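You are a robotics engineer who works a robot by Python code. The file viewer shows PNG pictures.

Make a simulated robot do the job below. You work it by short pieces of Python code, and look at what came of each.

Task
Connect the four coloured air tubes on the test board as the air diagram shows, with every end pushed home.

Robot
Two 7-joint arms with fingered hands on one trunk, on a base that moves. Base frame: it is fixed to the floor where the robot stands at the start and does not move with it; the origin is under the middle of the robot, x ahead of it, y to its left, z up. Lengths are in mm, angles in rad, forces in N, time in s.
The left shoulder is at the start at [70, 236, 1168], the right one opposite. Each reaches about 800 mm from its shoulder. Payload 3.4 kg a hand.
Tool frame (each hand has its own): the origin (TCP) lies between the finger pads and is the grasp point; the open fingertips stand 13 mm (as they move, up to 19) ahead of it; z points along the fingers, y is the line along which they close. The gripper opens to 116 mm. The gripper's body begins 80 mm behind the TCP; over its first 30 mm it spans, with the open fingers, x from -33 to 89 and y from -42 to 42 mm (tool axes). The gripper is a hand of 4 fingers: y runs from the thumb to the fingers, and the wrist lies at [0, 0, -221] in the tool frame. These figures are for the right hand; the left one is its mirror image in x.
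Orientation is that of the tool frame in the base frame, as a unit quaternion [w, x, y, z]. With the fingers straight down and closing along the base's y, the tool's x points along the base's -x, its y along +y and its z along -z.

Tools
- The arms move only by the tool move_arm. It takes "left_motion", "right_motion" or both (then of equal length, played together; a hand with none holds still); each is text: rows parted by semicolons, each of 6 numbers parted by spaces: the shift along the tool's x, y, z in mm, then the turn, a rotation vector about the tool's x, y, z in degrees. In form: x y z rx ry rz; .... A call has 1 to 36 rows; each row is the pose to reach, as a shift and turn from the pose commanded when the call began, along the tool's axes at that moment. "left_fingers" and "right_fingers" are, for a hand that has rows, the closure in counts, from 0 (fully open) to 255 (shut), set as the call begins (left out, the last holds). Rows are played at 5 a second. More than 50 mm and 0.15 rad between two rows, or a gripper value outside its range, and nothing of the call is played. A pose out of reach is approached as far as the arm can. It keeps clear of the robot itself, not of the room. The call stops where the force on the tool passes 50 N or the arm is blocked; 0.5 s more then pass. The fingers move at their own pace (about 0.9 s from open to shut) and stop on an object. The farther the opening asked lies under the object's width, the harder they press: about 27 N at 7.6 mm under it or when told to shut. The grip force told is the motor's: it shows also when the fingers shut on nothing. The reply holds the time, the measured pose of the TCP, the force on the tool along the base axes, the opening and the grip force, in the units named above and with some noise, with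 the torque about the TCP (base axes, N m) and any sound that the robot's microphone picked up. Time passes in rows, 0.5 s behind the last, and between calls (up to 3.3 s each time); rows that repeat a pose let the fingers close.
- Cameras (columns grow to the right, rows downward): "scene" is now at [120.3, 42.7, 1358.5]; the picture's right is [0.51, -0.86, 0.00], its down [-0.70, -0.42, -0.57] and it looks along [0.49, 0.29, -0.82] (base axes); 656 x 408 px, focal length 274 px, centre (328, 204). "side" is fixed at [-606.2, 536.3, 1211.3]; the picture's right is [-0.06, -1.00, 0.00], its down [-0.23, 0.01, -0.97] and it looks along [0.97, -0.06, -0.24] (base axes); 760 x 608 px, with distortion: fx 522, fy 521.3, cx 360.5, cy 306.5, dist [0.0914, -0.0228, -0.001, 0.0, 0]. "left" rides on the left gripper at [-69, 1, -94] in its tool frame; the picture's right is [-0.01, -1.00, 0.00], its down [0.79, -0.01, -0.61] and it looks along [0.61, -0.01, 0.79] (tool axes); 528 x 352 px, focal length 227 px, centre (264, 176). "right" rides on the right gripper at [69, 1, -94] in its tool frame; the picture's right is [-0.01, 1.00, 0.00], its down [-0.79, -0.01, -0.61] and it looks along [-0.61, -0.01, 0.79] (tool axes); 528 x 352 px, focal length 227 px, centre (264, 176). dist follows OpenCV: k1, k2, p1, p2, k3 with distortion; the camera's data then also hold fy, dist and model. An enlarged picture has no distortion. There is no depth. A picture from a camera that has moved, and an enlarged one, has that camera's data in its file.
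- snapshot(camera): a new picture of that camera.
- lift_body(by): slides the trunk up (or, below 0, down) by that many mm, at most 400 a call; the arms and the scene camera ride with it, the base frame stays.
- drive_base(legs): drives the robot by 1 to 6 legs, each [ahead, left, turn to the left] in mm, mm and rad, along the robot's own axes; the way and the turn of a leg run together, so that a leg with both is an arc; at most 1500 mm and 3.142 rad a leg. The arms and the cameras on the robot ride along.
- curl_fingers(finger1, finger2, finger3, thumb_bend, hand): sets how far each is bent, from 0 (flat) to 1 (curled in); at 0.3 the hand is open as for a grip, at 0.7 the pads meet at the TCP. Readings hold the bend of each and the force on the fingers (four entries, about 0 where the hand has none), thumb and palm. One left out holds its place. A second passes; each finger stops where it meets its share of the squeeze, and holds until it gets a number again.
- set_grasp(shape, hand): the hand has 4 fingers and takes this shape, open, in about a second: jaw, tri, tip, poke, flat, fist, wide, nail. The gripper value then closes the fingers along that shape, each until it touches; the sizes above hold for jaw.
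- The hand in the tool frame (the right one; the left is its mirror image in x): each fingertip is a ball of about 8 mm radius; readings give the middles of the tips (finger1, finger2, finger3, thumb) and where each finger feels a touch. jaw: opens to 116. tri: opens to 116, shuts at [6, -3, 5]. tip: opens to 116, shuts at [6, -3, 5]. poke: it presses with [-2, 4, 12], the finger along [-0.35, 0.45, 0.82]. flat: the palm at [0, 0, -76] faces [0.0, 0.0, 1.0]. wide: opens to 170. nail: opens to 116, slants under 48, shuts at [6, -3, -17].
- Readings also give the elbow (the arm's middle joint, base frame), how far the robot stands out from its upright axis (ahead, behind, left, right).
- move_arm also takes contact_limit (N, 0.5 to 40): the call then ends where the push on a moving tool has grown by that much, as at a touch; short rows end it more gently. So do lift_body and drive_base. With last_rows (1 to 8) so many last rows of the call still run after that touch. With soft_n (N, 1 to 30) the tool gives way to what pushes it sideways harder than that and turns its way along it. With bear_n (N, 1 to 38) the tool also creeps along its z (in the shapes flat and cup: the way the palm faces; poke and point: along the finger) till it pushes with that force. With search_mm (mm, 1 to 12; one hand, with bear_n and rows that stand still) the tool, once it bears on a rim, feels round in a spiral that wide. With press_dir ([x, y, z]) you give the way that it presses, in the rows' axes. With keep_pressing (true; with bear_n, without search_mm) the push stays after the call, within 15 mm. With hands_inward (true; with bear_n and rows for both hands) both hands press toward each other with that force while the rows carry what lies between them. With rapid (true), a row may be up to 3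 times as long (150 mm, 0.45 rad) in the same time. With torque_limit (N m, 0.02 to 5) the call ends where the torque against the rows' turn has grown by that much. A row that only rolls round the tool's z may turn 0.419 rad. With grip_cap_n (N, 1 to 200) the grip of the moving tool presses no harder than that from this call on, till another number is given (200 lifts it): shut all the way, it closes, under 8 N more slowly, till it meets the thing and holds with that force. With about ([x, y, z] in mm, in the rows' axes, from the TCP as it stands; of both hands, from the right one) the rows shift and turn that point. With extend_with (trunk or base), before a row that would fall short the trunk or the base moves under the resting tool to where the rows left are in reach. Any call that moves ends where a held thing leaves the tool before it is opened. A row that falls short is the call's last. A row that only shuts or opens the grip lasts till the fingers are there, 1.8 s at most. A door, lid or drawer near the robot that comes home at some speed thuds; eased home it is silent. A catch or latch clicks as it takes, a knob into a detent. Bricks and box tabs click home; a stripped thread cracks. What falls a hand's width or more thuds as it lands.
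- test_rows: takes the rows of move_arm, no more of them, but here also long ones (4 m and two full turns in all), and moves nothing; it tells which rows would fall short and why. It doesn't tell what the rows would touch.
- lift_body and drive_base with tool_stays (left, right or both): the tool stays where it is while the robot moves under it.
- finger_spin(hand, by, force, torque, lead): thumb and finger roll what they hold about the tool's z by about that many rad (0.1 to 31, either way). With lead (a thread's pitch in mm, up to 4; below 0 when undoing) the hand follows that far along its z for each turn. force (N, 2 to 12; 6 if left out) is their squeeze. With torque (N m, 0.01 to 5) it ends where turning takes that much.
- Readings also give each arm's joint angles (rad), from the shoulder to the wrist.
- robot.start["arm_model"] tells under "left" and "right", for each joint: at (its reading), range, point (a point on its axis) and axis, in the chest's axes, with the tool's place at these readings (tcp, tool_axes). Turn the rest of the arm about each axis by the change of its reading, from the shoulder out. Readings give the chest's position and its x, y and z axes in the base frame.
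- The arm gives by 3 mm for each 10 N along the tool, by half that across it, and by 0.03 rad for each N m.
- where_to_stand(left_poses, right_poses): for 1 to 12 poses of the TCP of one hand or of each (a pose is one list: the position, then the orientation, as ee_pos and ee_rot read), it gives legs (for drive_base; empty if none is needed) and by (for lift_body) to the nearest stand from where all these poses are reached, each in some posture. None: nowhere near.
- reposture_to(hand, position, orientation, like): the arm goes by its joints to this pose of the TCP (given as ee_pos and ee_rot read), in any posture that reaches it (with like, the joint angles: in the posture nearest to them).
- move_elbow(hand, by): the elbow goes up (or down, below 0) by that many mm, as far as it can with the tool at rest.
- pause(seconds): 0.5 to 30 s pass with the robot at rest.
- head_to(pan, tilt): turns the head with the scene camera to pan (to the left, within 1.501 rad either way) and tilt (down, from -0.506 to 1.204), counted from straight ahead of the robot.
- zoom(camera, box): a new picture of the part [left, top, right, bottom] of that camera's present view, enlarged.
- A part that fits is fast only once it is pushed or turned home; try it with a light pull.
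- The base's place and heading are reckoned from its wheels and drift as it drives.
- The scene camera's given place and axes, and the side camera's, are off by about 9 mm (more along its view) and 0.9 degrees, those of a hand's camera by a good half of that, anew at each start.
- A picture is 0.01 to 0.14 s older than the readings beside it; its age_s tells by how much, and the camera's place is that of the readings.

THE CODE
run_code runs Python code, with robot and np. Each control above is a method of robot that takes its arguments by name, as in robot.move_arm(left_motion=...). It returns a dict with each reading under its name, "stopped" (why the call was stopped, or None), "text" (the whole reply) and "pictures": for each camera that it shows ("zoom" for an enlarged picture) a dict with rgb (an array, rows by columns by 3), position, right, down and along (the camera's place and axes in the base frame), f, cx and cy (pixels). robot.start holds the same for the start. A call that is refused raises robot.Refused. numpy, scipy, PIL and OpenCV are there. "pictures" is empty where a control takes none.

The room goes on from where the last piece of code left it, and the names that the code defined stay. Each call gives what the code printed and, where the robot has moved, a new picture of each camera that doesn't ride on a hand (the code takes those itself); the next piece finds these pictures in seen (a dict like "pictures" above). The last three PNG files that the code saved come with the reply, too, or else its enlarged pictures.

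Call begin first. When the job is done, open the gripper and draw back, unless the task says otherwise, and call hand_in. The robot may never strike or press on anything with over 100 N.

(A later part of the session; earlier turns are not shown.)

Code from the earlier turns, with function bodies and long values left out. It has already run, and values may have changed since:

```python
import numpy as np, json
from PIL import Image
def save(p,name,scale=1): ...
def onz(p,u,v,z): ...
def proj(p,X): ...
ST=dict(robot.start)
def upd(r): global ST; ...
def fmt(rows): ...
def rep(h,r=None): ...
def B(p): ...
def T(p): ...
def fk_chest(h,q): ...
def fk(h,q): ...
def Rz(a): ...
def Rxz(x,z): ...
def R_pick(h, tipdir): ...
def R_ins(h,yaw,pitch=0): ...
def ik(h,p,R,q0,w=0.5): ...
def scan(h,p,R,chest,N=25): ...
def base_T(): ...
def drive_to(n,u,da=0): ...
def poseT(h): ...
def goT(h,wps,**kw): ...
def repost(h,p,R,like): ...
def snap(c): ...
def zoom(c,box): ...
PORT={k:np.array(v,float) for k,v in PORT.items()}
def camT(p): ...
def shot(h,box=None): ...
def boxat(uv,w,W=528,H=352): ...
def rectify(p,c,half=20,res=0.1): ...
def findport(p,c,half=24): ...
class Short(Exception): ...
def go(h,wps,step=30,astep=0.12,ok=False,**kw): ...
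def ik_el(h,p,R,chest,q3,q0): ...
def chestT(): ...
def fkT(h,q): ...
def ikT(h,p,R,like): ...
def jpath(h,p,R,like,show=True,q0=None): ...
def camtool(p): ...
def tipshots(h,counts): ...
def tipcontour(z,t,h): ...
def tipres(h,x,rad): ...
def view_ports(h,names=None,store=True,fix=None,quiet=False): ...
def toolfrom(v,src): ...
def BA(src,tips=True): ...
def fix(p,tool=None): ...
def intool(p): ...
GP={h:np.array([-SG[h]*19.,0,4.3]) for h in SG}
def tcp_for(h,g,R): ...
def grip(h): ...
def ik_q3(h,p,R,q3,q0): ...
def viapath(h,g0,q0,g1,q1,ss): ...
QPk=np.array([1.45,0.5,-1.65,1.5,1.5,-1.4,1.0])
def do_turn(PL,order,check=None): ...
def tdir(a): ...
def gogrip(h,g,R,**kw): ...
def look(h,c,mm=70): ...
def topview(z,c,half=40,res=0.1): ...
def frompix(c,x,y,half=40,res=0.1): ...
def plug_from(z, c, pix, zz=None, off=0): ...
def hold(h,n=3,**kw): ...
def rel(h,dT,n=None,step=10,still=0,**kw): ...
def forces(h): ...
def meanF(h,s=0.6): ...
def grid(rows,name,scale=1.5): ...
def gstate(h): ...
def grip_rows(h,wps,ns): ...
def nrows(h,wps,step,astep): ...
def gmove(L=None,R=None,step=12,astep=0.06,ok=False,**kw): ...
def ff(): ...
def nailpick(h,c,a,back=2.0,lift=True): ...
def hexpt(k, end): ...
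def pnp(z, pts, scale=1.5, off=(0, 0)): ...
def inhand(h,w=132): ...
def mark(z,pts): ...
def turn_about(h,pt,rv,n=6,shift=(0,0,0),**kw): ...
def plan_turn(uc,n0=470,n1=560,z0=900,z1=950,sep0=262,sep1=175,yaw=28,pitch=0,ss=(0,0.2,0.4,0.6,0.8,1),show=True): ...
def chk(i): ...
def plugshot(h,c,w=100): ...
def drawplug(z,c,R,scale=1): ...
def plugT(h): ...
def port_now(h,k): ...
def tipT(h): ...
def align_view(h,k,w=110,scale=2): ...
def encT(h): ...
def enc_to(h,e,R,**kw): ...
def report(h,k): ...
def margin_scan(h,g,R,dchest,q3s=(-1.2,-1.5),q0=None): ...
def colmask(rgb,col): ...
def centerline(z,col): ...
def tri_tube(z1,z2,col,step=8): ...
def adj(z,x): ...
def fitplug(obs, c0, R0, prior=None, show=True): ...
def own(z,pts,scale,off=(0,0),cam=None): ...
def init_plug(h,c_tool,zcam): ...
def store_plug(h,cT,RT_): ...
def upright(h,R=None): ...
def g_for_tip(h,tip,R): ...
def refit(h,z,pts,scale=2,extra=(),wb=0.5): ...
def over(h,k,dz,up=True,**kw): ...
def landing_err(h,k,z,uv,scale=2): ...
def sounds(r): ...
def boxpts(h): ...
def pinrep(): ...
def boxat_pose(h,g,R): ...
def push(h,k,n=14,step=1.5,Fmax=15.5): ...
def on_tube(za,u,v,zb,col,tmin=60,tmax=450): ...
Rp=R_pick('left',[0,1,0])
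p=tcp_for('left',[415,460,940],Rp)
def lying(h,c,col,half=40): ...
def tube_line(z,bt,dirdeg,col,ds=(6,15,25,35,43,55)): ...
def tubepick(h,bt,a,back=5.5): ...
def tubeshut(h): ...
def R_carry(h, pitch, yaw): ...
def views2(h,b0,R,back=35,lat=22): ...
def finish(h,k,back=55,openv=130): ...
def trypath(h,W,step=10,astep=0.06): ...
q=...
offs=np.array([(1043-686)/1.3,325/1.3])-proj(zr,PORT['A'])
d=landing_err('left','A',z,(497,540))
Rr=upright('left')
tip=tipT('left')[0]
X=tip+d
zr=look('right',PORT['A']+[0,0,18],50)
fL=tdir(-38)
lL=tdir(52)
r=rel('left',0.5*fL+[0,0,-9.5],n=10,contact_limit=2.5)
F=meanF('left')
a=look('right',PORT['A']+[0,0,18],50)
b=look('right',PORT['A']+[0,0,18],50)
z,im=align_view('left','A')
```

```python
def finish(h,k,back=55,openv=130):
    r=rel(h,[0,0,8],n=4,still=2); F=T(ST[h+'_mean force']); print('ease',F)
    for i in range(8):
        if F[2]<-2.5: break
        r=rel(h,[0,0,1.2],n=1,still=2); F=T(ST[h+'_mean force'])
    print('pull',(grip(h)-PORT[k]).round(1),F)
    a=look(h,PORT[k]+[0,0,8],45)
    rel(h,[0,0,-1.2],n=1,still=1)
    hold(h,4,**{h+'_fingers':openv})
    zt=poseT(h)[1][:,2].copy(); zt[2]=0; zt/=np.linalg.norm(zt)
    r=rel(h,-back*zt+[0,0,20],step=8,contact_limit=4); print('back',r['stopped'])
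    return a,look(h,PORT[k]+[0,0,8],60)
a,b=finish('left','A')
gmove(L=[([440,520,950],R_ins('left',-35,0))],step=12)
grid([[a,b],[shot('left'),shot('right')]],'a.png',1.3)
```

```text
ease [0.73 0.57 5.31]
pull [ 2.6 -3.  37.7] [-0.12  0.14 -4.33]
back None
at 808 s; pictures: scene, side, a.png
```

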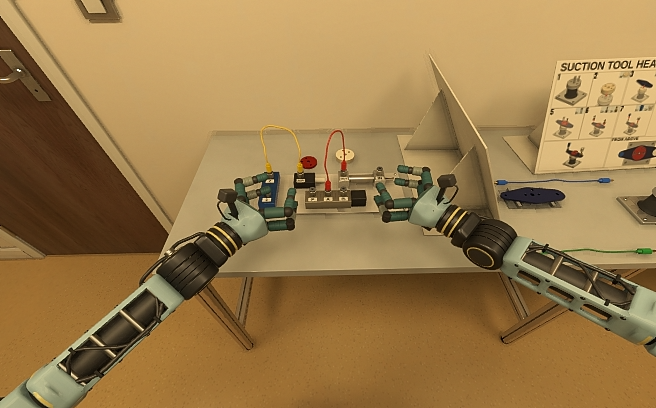

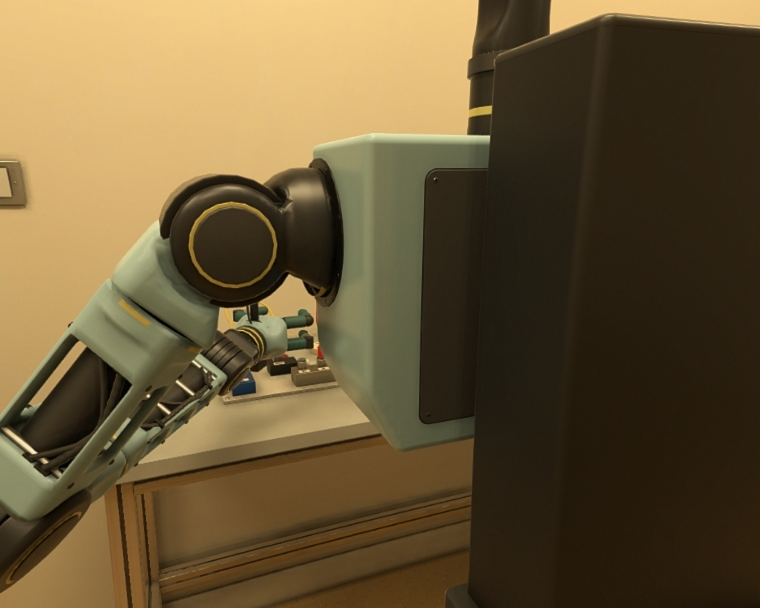

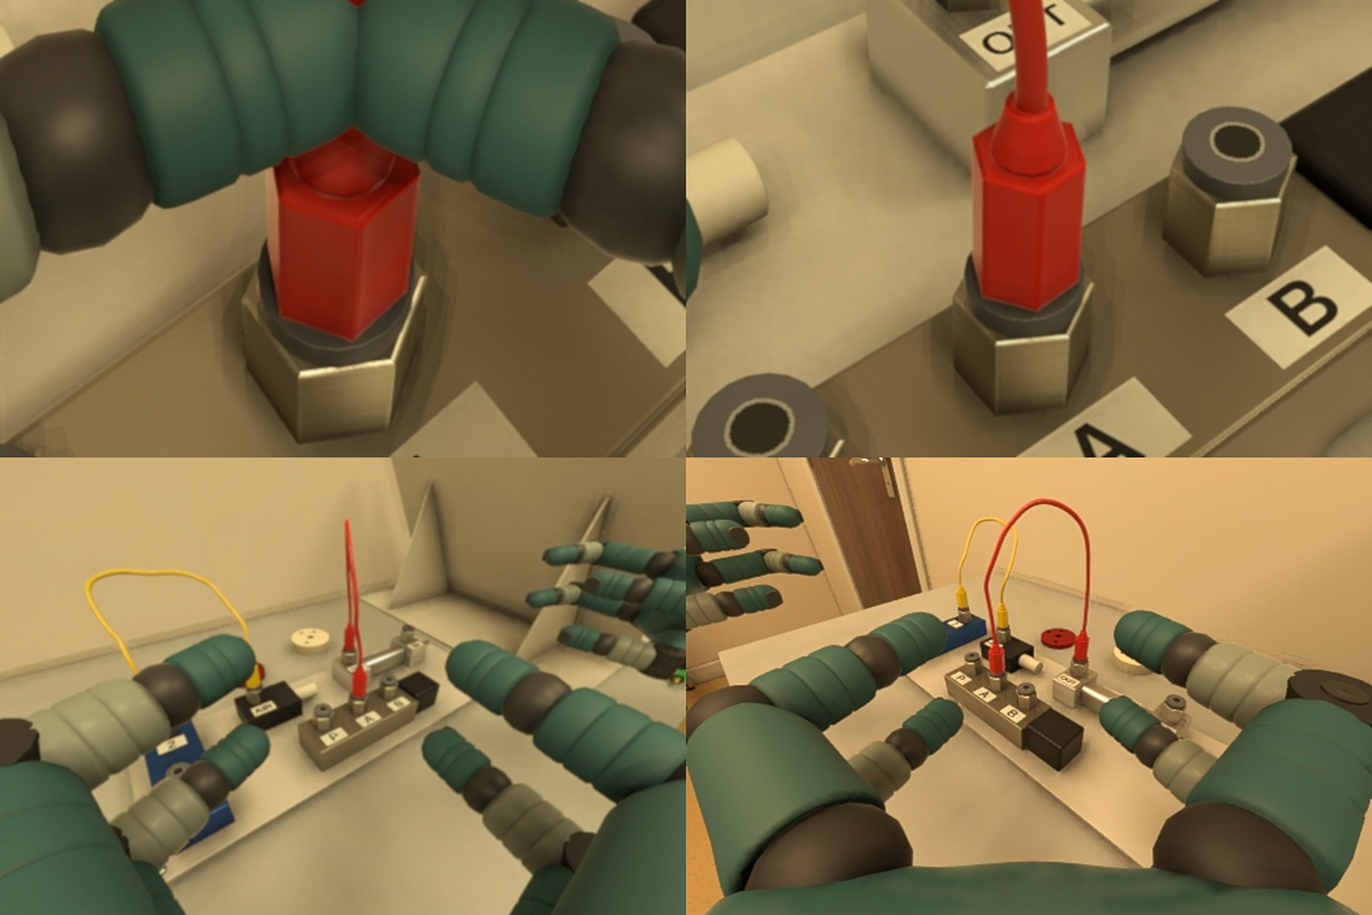

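```python
gmove(R=[([420,240,980],R_ins('right',35,0)),([380,160,1000],R_ins('right',15,0))],L=[([420,600,990],R_ins('left',-35,0))],step=15)
p=tcp_for('left',[345,500,960],Rp); q=ik_q3('left',p,Rp,-1.6,QPk); jpath('left',p,Rp,q)
robot.head_to(pan=-0.9,tilt=0.9); save(shot('scene'),'a.png',1.5)
robot.head_to(pan=0,tilt=0.85)
```

```text
Traceback (most recent call last):
  File "code148", line 1, in <module>
    gmove(R=[([420,240,980],R_ins('right',35,0)),([380,160,1000],R_ins('right',15,0))],L=[([420,600,990],R_ins('left',-35,0))],step=15)
    ~~~~~^^^^^^^^^^^^^^^^^^^^^^^^^^^^^^^^^^^^^^^^^^^^^^^^^^^^^^^^^^^^^^^^^^^^^^^^^^^^^^^^^^^^^^^^^^^^^^^^^^^^^^^^^^^^^^^^^^^^^^^^^^^^^^
  File "code34", line 18, in gmove
    ns=np.max([nrows(h,w,step,astep) for h,w in W.items()],0)
ValueError: setting an array element with a sequence. The requested array has an inhomogeneous shape after 1 dimensions. The detected shape was (2,) + inhomogeneous part.
at 808 s; pictures: none, as the robot has not moved
```

```python
gmove(R=[([420,240,980],R_ins('right',35,0)),([380,160,1000],R_ins('right',15,0))],L=[([430,560,970],R_ins('left',-35,0)),([420,600,990],R_ins('left',-35,0))],step=15)
p=tcp_for('left',[345,500,960],Rp); q=ik_q3('left',p,Rp,-1.6,QPk); jpath('left',p,Rp,q)
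robot.head_to(pan=-0.9,tilt=0.9); save(shot('scene'),'a.png',1.5)
robot.head_to(pan=0,tilt=0.85)
```

```text
[ 427.  591. 1011.] z [ 0.82 -0.57  0.  ] x [-0. -0. -1.] wr [ 246.  718. 1010.] el [ -12.  881. 1018.]
   [461. 564. 995.] z [ 0.83 -0.54 -0.12] x [-0.15 -0.01 -0.99] wr [ 277.  684. 1022.] el [ 33. 865. 998.]
   [470. 508. 978.] z [ 0.74 -0.6  -0.3 ] x [-0.3   0.1  -0.95] wr [ 305.  641. 1045.] el [ 87. 848. 996.]
   [450. 448. 962.] z [ 0.56 -0.65 -0.51] x [-0.39  0.34 -0.86] wr [ 326.  593. 1075.] el [ 142.  829. 1013.]
   [411. 415. 947.] z [ 0.33 -0.6  -0.73] x [-0.34  0.65 -0.68] wr [ 337.  547. 1109.] el [ 192.  809. 1051.]
   [371. 427. 936.] z [ 0.13 -0.37 -0.92] x [-0.19  0.9  -0.39] wr [ 342.  508. 1140.] el [ 229.  789. 1106.]
   [345. 481. 947.] z [ 0. -0. -1.] x [-0.  1.  0.] wr [ 345.  481. 1168.] el [ 246.  769. 1173.]
  q1 [ 1.61  0.56 -1.6   1.9   1.6  -1.55  1.34] 0.0
at 815 s; pictures: scene, side, a.png
```

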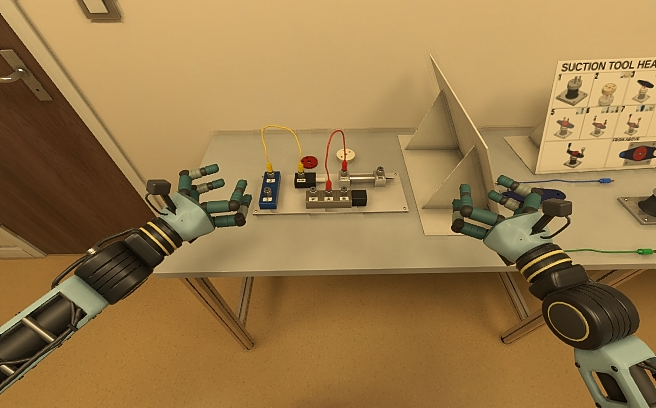

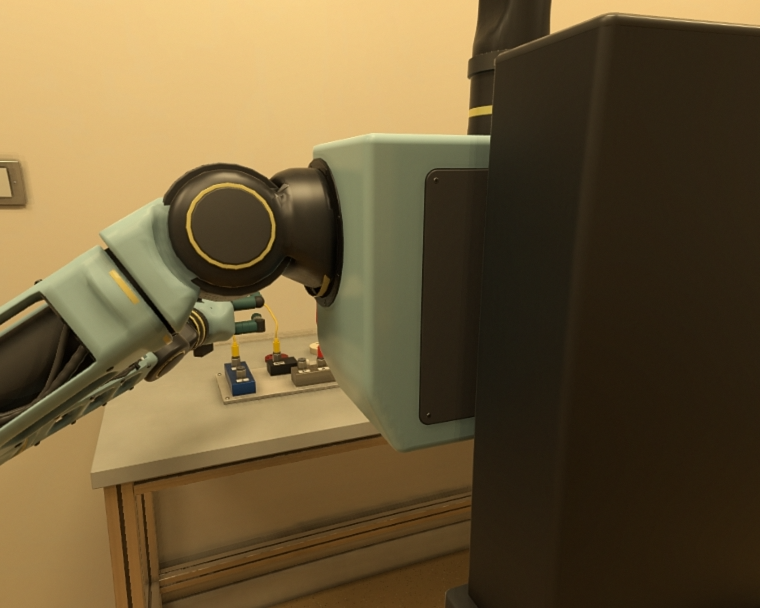

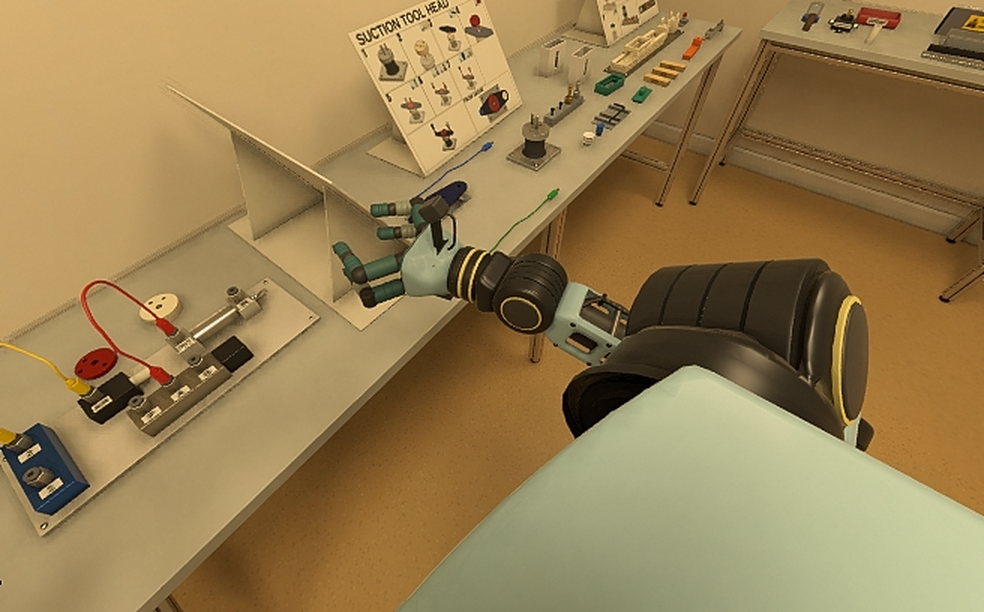

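```python
repost('left',p,Rp,q)
drive_to(-115,410); drive_to(-115,10)
print(grip('left'),grip('right'))
save(shot('scene'),'a.png',2); save(shot('left'),'b.png',1.5)
```

```text
left [346.2  481.54 946.  ] [1.566, 0.56, -1.557, 1.916, 1.567, -1.578, 1.347] elbow [ 246.63  773.85 1164.9 ] None
base (array([-113.3 ,  408.12]), 0.0020000000000000018) None
base (array([-113.44,    8.41]), 0.02400000000000002) None
[299.42 102.51 959.78] [ 340.13 -238.68 1000.38]
at 822 s; pictures: scene, side, a.png, b.png
```

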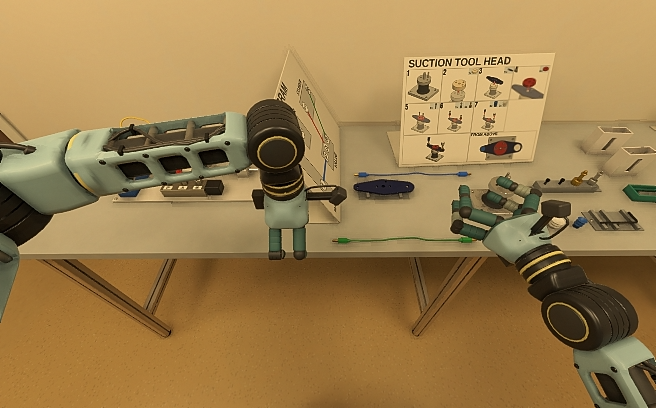

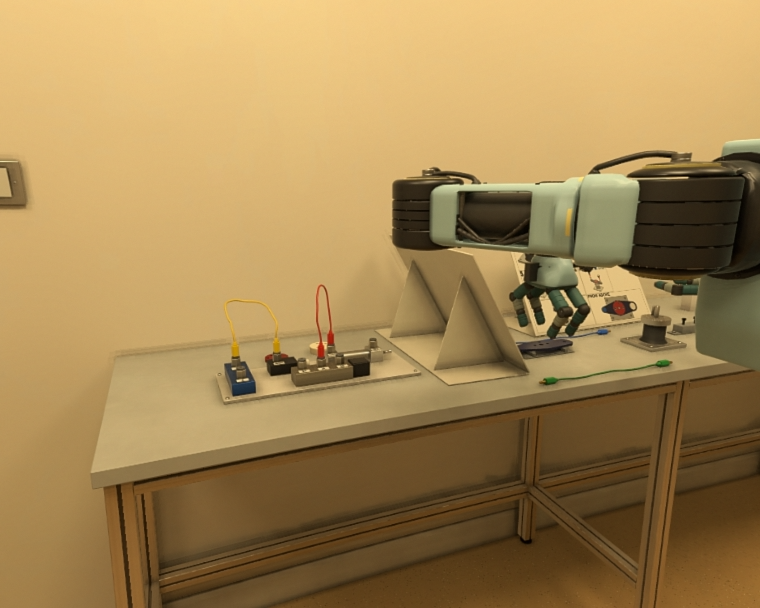

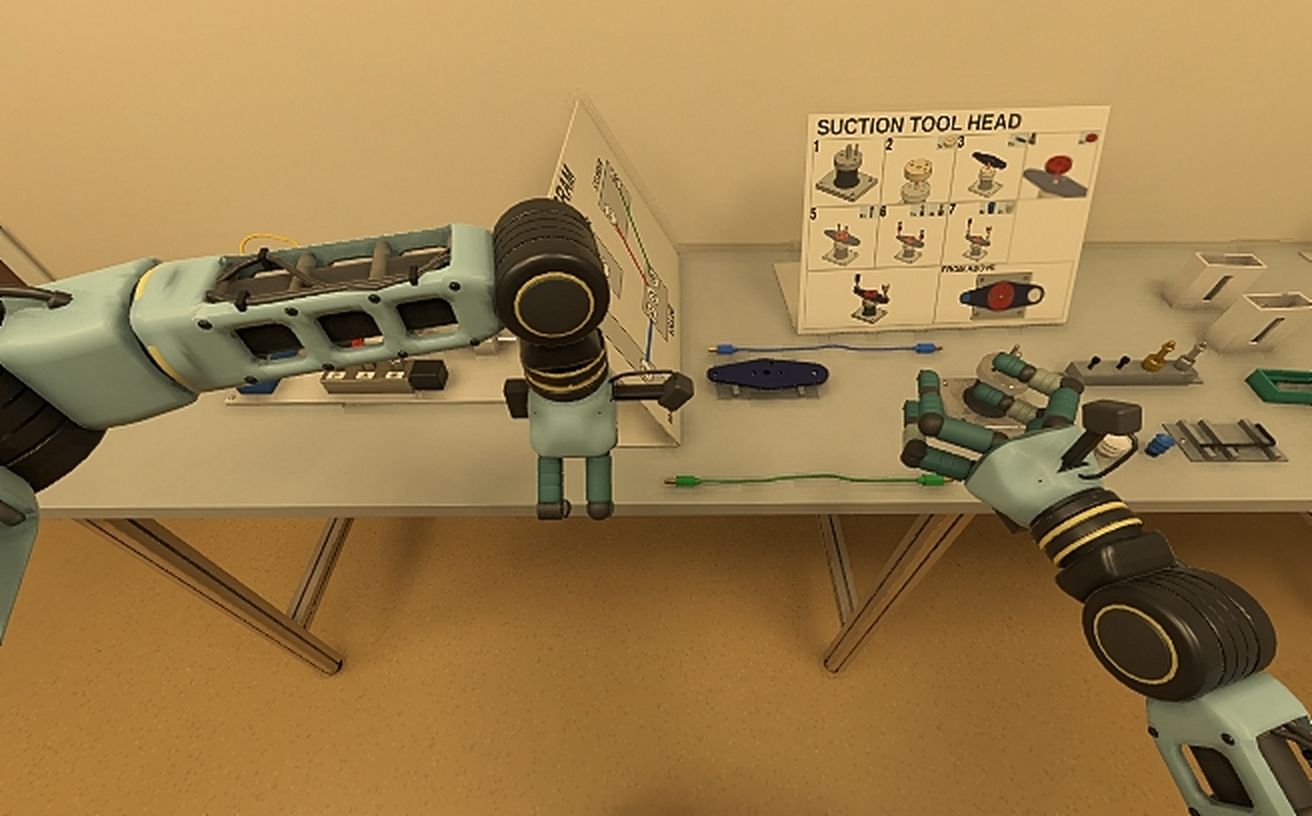

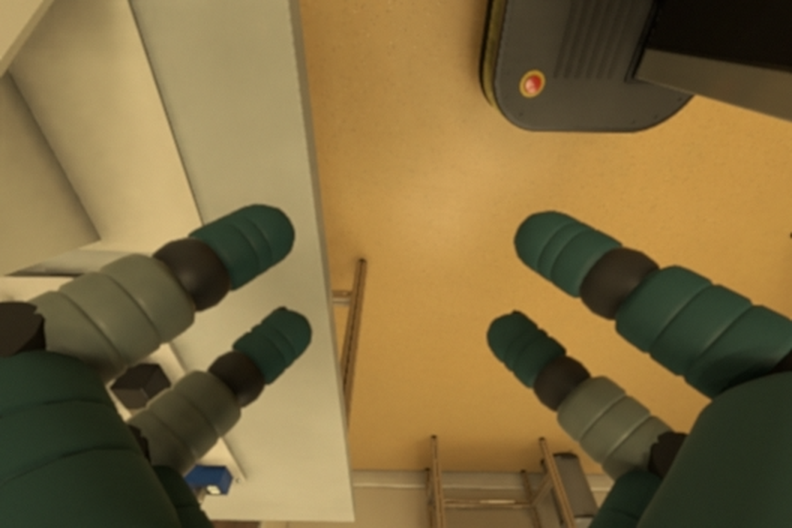

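```python
sc=shot('scene')
for nme,(u,v,zz) in dict(gtip=(666,482,806),gboot=(702,481,806),gboot2=(915,480,806),corner=(680,445,801),btip=(708,349,806),bboot=(738,348,806),bboot2=(912,348,806),btip2=(943,348,806),sheetL=(798,333,801),sheetR=(1066,324,801),dbL=(707,376,830),dbR=(829,374,830),dbBack=(768,360,830),edge=(700,508,800)).items():
    print(nme,onz(sc,u/2,v/2,zz).round())
drive_to(-75,10)
print(grip('left'))
gmove(L=[([345,20,900],Rp),([385,-25,865],Rp)],step=12); print(ST['left_joint angles'],T(ST['left_elbow']))
z=fix(shot('left')); save(z,'a.png',2)
```

```text
gtip [399.   8. 806.]
gboot [402. -36. 806.]
gboot2 [ 410. -295.  806.]
corner [460.  -9. 801.]
btip [638. -52. 806.]
bboot [641. -97. 806.]
bboot2 [ 648. -359.  806.]
btip2 [ 649. -406.  806.]
sheetL [ 684. -194.  801.]
sheetR [ 716. -623.  801.]
dbL [557. -46. 830.]
dbR [ 565. -214.  830.]
dbBack [ 591. -133.  830.]
edge [368. -33. 800.]
base (array([-75.11,   8.1 ]), -0.0010000000000000009) None
[336.95  91.34 959.74]
[1.398, 0.075, -1.642, 1.321, 1.426, -1.45, 1.262] [ 270.79  232.68 1118.3 ]
at 827 s; pictures: scene, side, a.png
```

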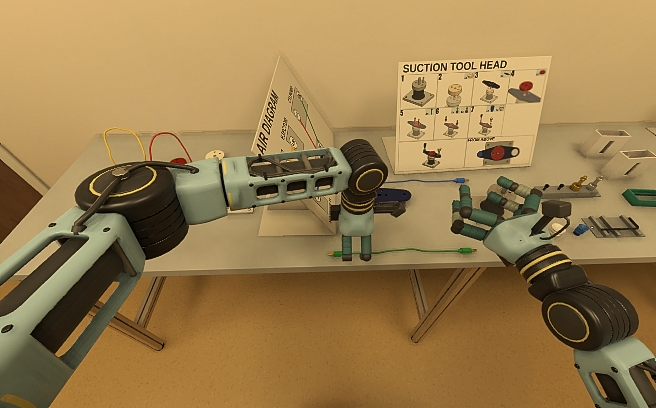

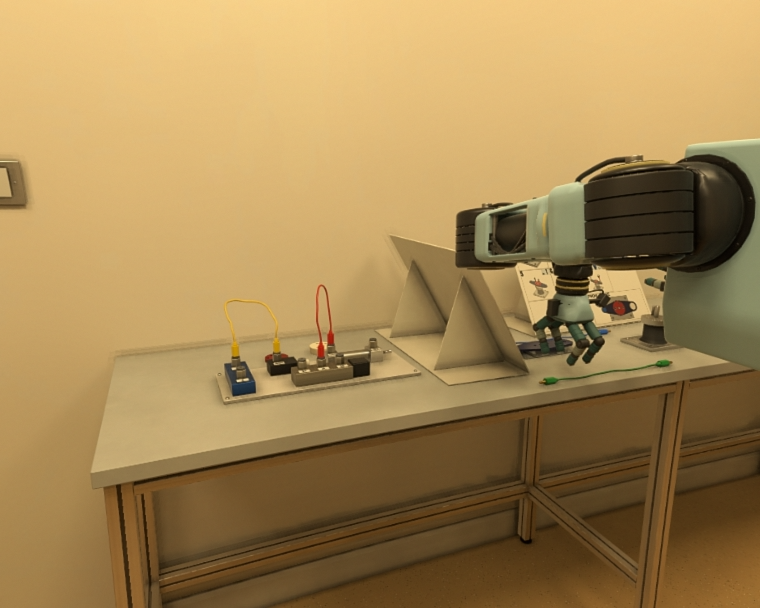

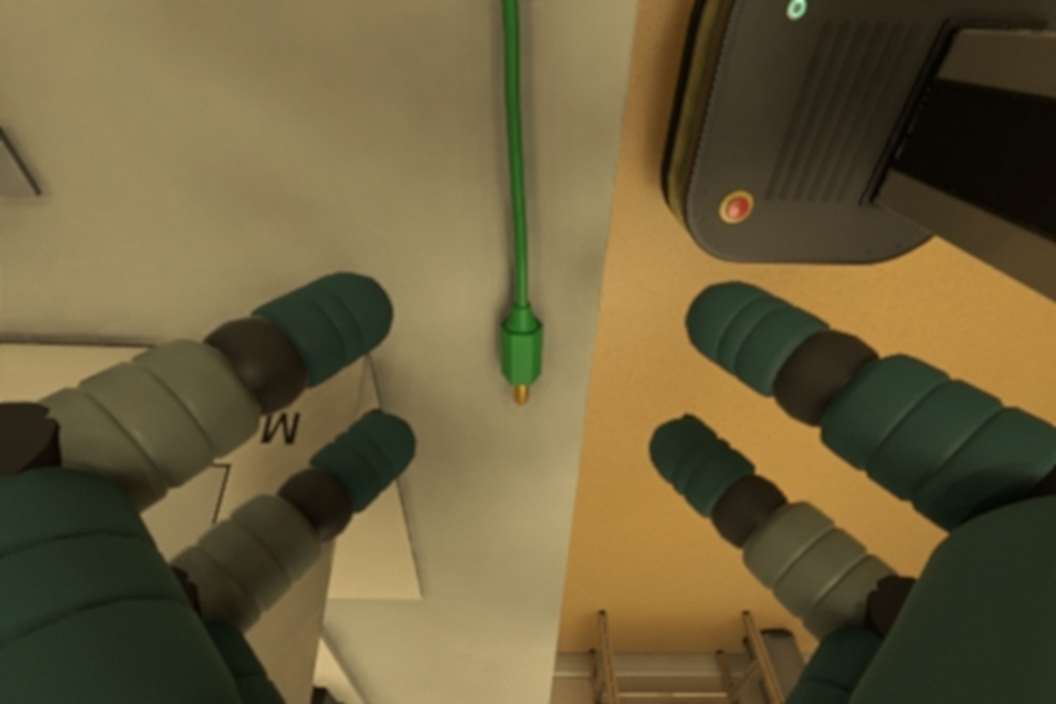

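```python
c=onz(z,521/2,303/2,806.5); print(c,'corner',onz(z,365/2,349/2,801))
cc=np.array([c[0],c[1]-5,806.5])
z2,im=lying('left',cc,'green'); Image.fromarray(im).save('a.png'); print(cc)
print(tube_line(z2,c,90,'green'))
```

```text
[390.94 -33.31 806.5 ] corner [447.04  -9.54 801.  ]
[390.94 -38.31 806.5 ]
[[390.79 -39.31 805.78   2.5 ]
 [390.98 -48.31 804.7    2.7 ]
 [391.56 -58.31 803.5    3.2 ]
 [392.49 -68.31 802.3    3.4 ]
 [392.84 -76.31 802.     3.3 ]]
at 827 s; pictures: a.png
```

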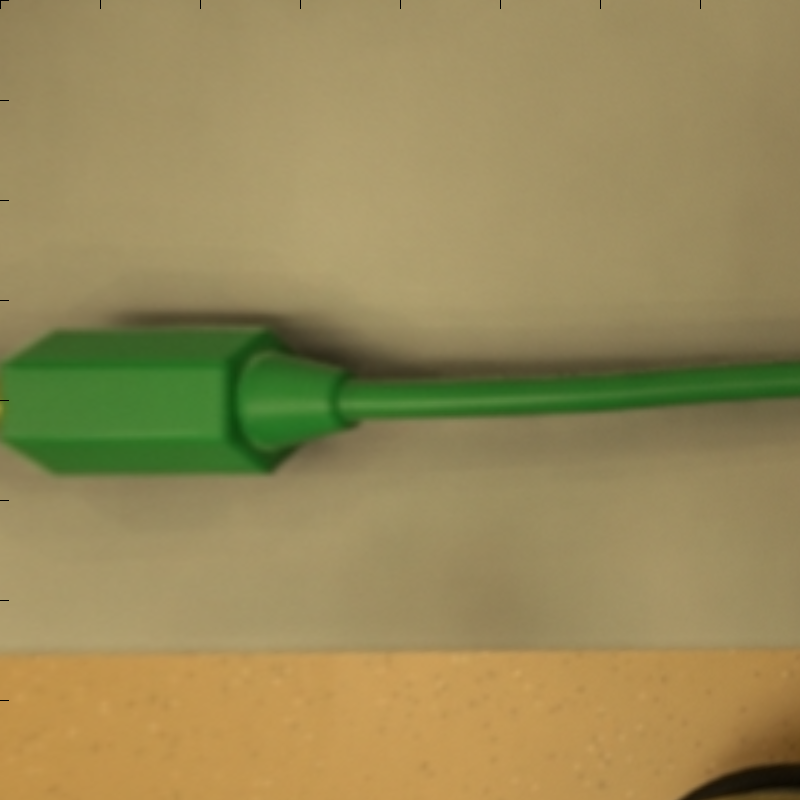

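```python
def tubepick(h,bt,a,back=5.0,op=212):
    g=np.array(bt,float)-back*tdir(a); g[2]=830; R=R_pick(h,tdir(a)); K=h[0].upper()
    gmove(**{K:[(g,R)]},**{h+'_fingers':op}); g[2]=812; gmove(**{K:[(g,R)]},step=5,contact_limit=3)
    r=rel(h,[0,0,-11],n=15,contact_limit=2.0); print('touch',bool(r['stopped']),grip(h),'want',g)
    assert r['stopped'] and grip(h)[2]<807.5
    hold(h,4,bear_n=3.5)
    z=shot(h,[160,140,370,280]); Image.fromarray(mark(z,[GP[h],GP[h]*[-1,1,1]])).resize((1056,704),Image.LANCZOS).save('a.png')
tubepick('left',[390.8,-33.6,806.5],92)
```

```text
touch True [389.34 -38.6  804.65] want [390.97 -38.6  812.  ]
at 835 s; pictures: scene, side, a.png
```

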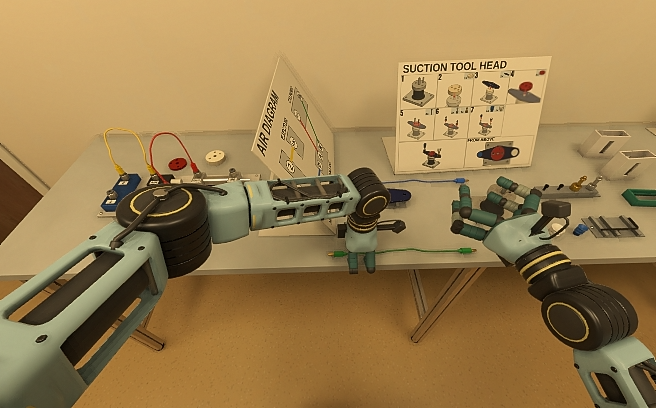

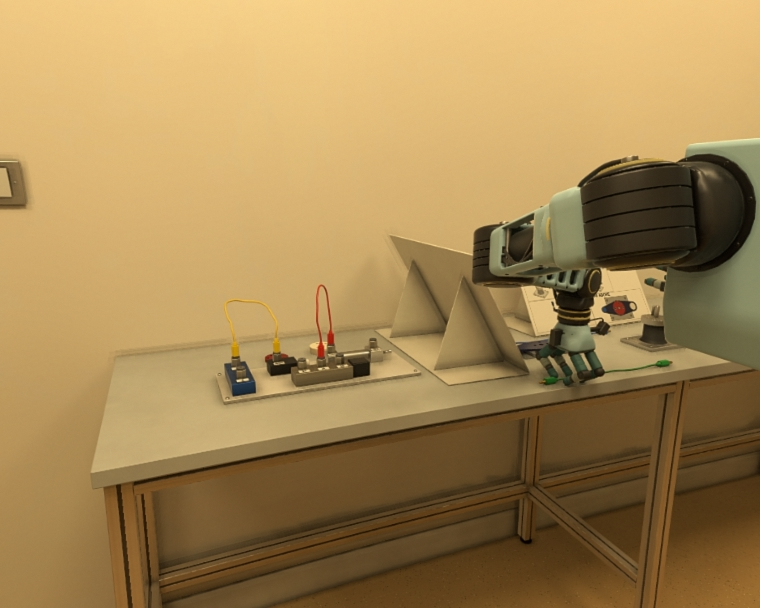

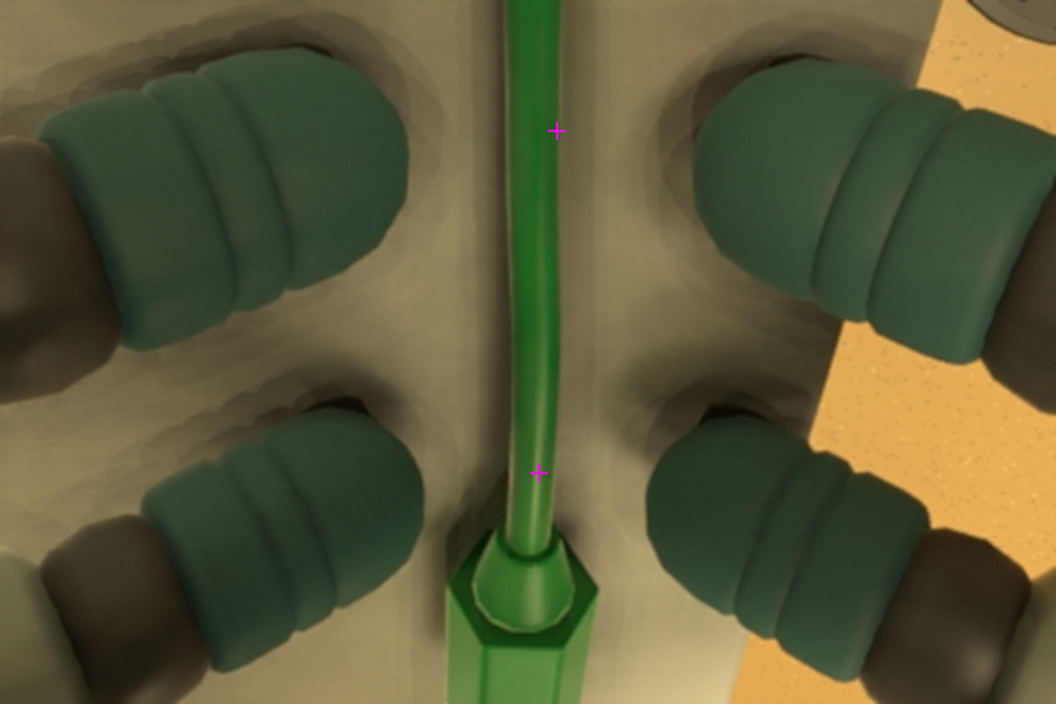

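```python
r=hold('left',8,bear_n=3.5,grip_cap_n=5,left_fingers=255); gstate('left')
r=rel('left',[0,0,12],n=3,still=2); gstate('left')
b=shot('left',[190,190,340,290]); c_=shot('left')
hold('left',2,left_fingers=255,grip_cap_n=200); gstate('left')
d_=shot('left',[190,190,340,290])
grid([[b,d_]],'a.png',1.2)
```

```text
left w 0.3 gf 4.0 [0.0, 0.7, 0.8, 0.0, 0.0, 0.1] [[-18.6, 7.6, -17.2], [18.9, 7.5, -16.4], [18.7, -7.9, -17.4], [-18.6, -5.1, -16.5]] F [-0.12 -0.7   1.8 ] grip [389.63 -38.37 805.15]
left w 0.3 gf 5.3 [0.0, 0.1, 0.0, 0.0, 0.0, 0.1] [[-18.1, 8.1, -15.6], [18.9, 7.5, -16.4], [18.7, -7.9, -17.4], [-18.6, -5.1, -16.5]] F [-0.98  0.21  0.2 ] grip [389.1  -39.04 817.05]
left w 0.3 gf 12.4 [0.1, 0.0, 0.0, 0.1, 0.0, 0.0] [[-18.8, 7.4, -16.0], [19.7, 6.3, -17.8], [19.2, -6.5, -16.4], [-18.6, -5.1, -16.5]] F [0.72 0.29 0.7 ] grip [389.09 -38.73 817.55]
at 839 s; pictures: scene, side, a.png
```

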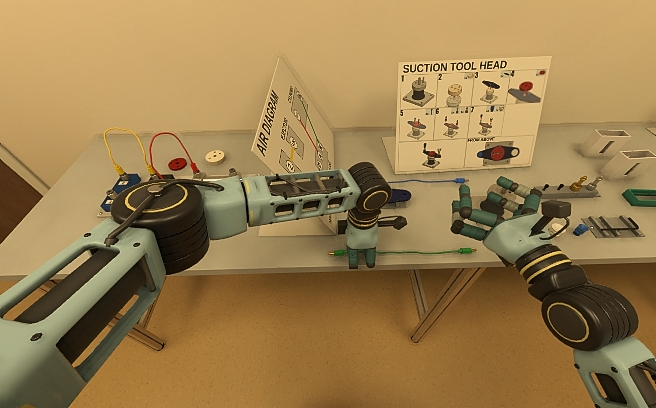

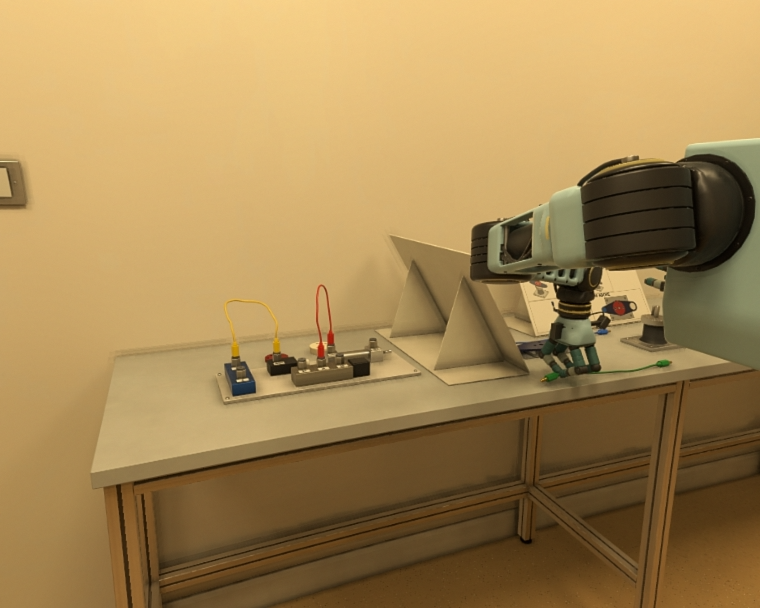

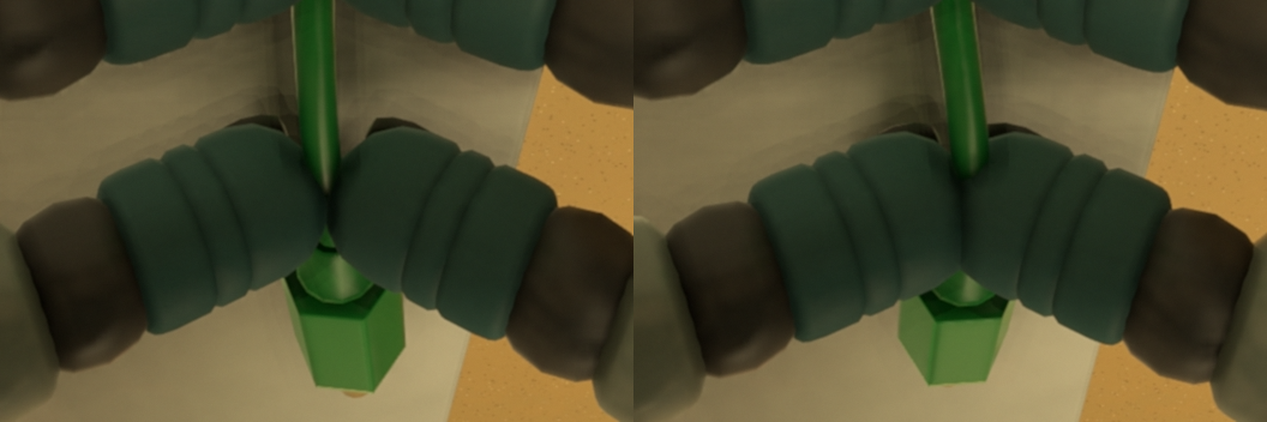

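```python
W=[([392,-45,900],R_carry('left',0,0)),([402,-40,1000],R_carry('left',20,-8)),([420,-10,1110],R_carry('left',45,-15))]
gmove(L=W,step=12); gstate('left'); print(ST['left_joint angles'])
robot.pause(seconds=1)
save(shot('scene',[250,100,520,280]),'a.png',1.3)
drive_to(-150,8)
print(grip('left'),grip('right'),ST['stands out'])
```

```text
left w 0.3 gf 12.1 [0.1, 0.0, 0.0, 0.0, 0.0, 0.1] [[-18.8, 7.4, -16.0], [19.7, 6.3, -17.8], [19.2, -6.5, -16.4], [-18.6, -5.1, -16.5]] F [-0.22 -0.35 -0.5 ] grip [ 416.89   -9.75 1109.97]
[1.829, 0.363, -1.515, 1.967, 1.072, -1.452, 1.391]
base (array([-145.81,    7.33]), -0.0010000000000000009) None
[ 340.19   -8.34 1109.99] [ 295.66 -250.19 1001.96] [517.0, 263.0, 359.0, 427.0]
at 848 s; pictures: scene, side, a.png
```

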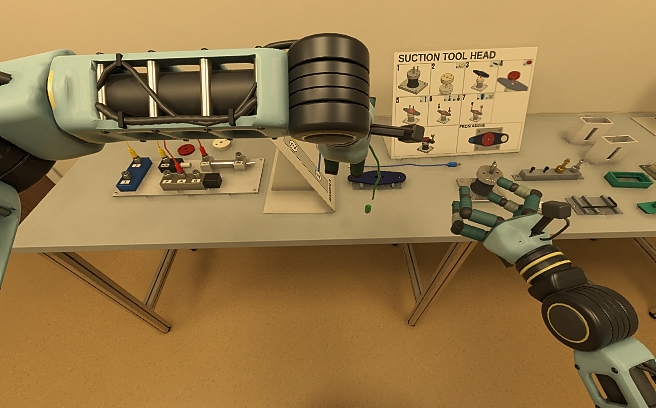

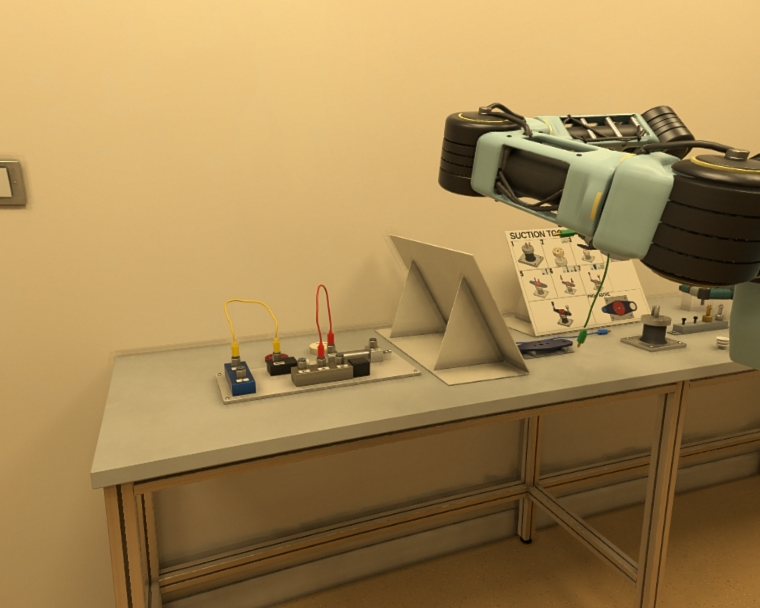

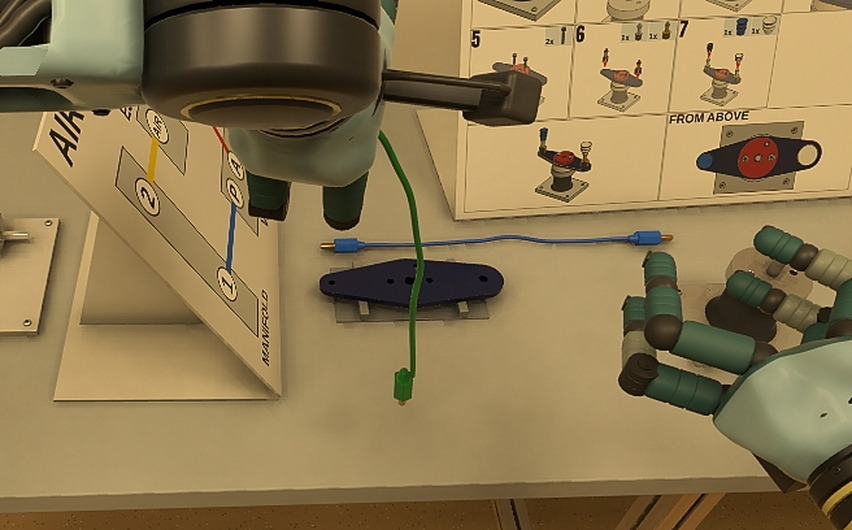

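```python
robot.pause(seconds=3)
drive_to(-146,355); robot.pause(seconds=2); drive_to(-71,355); upd(robot.pause(seconds=4))
print(grip('left'),grip('right')); gstate('left')
gl=grip('left'); Rl=poseT('left')[1]
Rr=R_ins('right',20,0); f=tdir(20); l=tdir(110)
c0=np.array([462,330,910.])
gmove(L=[([450,380,1110],Rl),([482,402,1115],Rl)],R=[([385,200,960],R_ins('right',20,0)),(c0-62*f-25*l,Rr)],step=10,right_fingers=100); robot.pause(seconds=3)
print(ST['right_joint angles'],T(ST['right_elbow']))
v1=fix(shot('right'))
gmove(R=[(c0-62*f+20*l,Rr)],step=10); robot.pause(seconds=0.5)
v2=fix(shot('right')); grid([[v1,v2]],'a.png',1.4)
P=tri_tube(v1,v2,'green',step=8); print(P.round(1))
```

```text
base (array([-148.66,  360.01]), -0.01200000000000001) None
base (array([-63.43, 357.28]), -0.01100000000000001) None
[ 422.68  334.33 1108.33] [374.86  93.41 999.95]
left w 0.3 gf 12.4 [0.0, 0.0, 0.0, 0.1, 0.1, 0.0] [[-18.8, 7.4, -16.0], [19.7, 6.3, -17.8], [19.2, -6.5, -16.4], [-18.6, -5.1, -16.5]] F [ 0.19 -0.06 -1.7 ] grip [ 422.68  334.33 1108.33]
[-0.382, -0.007, -0.328, 2.11, 0.274, -0.19, 1.173] [-78.17 134.25 903.7 ]
[[473.8 337.  992.7   2.7]
 [473.2 337.2 989.2   2.8]
 [474.  338.2 985.5   2.8]
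 [475.1 338.8 981.7   2.9]
 [475.1 338.7 977.7   3. ]
 [476.6 339.5 973.4   3.1]
 [475.9 339.  969.2   3.1]
 [476.4 339.2 964.7   3.2]
 [476.2 339.  960.1   3.2]
 [478.6 339.9 954.6   2.7]
 [478.  339.4 949.7   2.7]
 [477.4 339.  944.7   2.8]
 [479.1 339.9 938.5   2.9]
 [478.5 339.4 933.    2.9]
 [478.1 339.1 927.2   3. ]
 [478.5 339.2 920.7   3. ]
 [477.6 338.6 914.6   3.1]
 [479.7 339.2 906.6   2.4]
 [480.3 338.4 899.1   4.1]
 [483.7 336.7 889.8  12. ]
 [482.  336.1 882.7  13. ]
 [487.1 337.4 870.5  13.8]
 [482.9 335.5 864.7  11. ]]
at 888 s; pictures: scene, side, a.png
```

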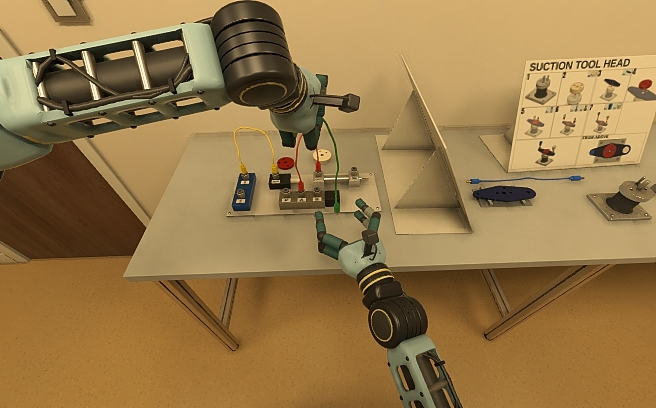

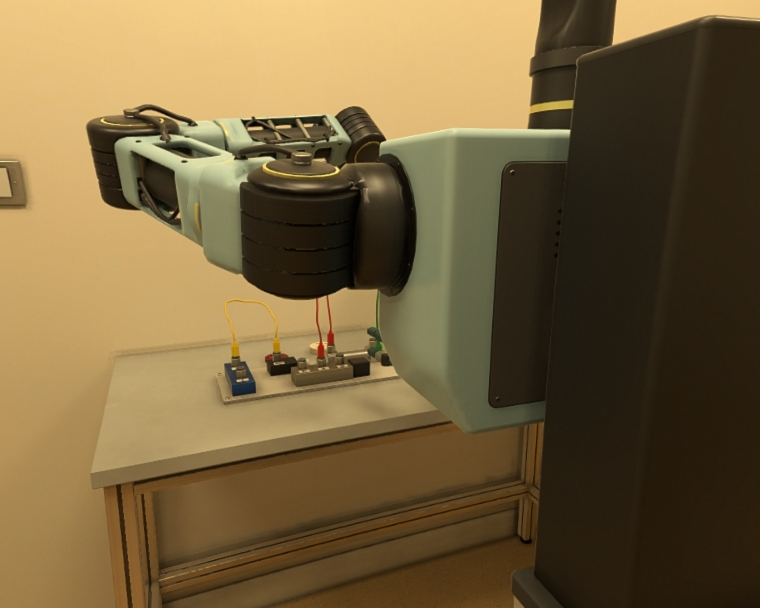

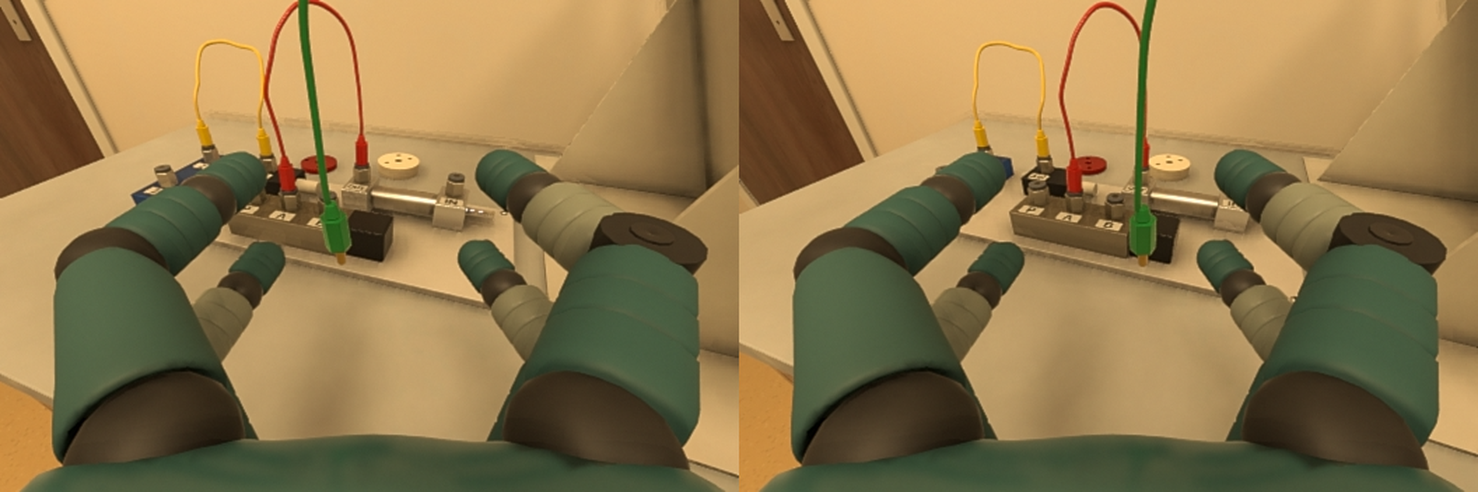

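```python
b0=np.array([479,339,905.])
w1,w2=views2('right',b0,Rr)
P=tri_tube(w1,w2,'green',step=10); print(P.round(1))
ok=P[(P[:,3]<4.2)&(P[:,2]>908)&(P[:,2]<955)]
cn=np.polyfit(ok[:,2],ok[:,0],1); cu=np.polyfit(ok[:,2],ok[:,1],1); print(cn,cu)
g=np.array([np.polyval(cn,912),np.polyval(cu,912),912]); pitch=np.degrees(np.arctan(cn[0]*f[0]+cu[0]*f[1])); print(g,pitch)
Rr=R_ins('right',20,pitch)
gmove(R=[(g-30*f,Rr),(g+0.5*f,Rr)],step=6,right_fingers=170); hold('right',2,right_fingers=205)
z=shot('right',[215,195,320,265]); save(z,'a.png',2)
z2=shot('right',[190,110,370,230]); Image.fromarray(mark(z2,[GP['right'],GP['right']*[-1,1,1]])).save('b.png')
```

```text
[[462.6 335.9 965.4   3.3]
 [462.1 335.7 963.6   3.2]
 [462.4 335.8 961.6   3.2]
 [462.2 335.8 959.7   3.2]
 [462.2 335.8 957.6   3.3]
 [461.7 335.6 955.8   3.5]
 [461.8 335.5 953.6   3.3]
 [461.6 335.5 951.5   3.4]
 [461.3 335.3 949.4   3.2]
 [461.5 335.4 947.1   3.2]
 [461.3 335.3 944.8   3.3]
 [461.  335.3 942.6   3.3]
 [460.6 335.  940.4   3.3]
 [460.4 335.  938.    3.4]
 [460.4 335.  935.4   3.4]
 [459.9 334.8 933.1   3.2]
 [459.9 334.8 930.4   3.3]
 [459.2 334.4 928.1   3.3]
 [459.1 334.4 925.3   3.3]
 [459.1 334.4 922.4   3.4]
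 [459.1 334.3 919.4   3.2]
 [459.4 334.2 916.1   3. ]
 [460.7 334.9 911.8   3.8]
 [460.7 334.6 908.5   6. ]
 [463.9 335.3 902.2  10.4]
 [460.6 334.4 901.6  12.9]
 [462.4 335.  896.2  12.2]
 [463.7 335.2 891.1  12. ]
 [463.8 335.2 886.9  12.2]
 [464.2 335.1 882.3  12.2]
 [463.1 334.3 879.4  11. ]
 [456.8 331.9 882.7   7.7]]
[  0.06 404.72] [  0.03 307.25]
[459.02 334.26 912.  ] 3.780375414144586
at 899 s; pictures: scene, side, a.png, b.png
```

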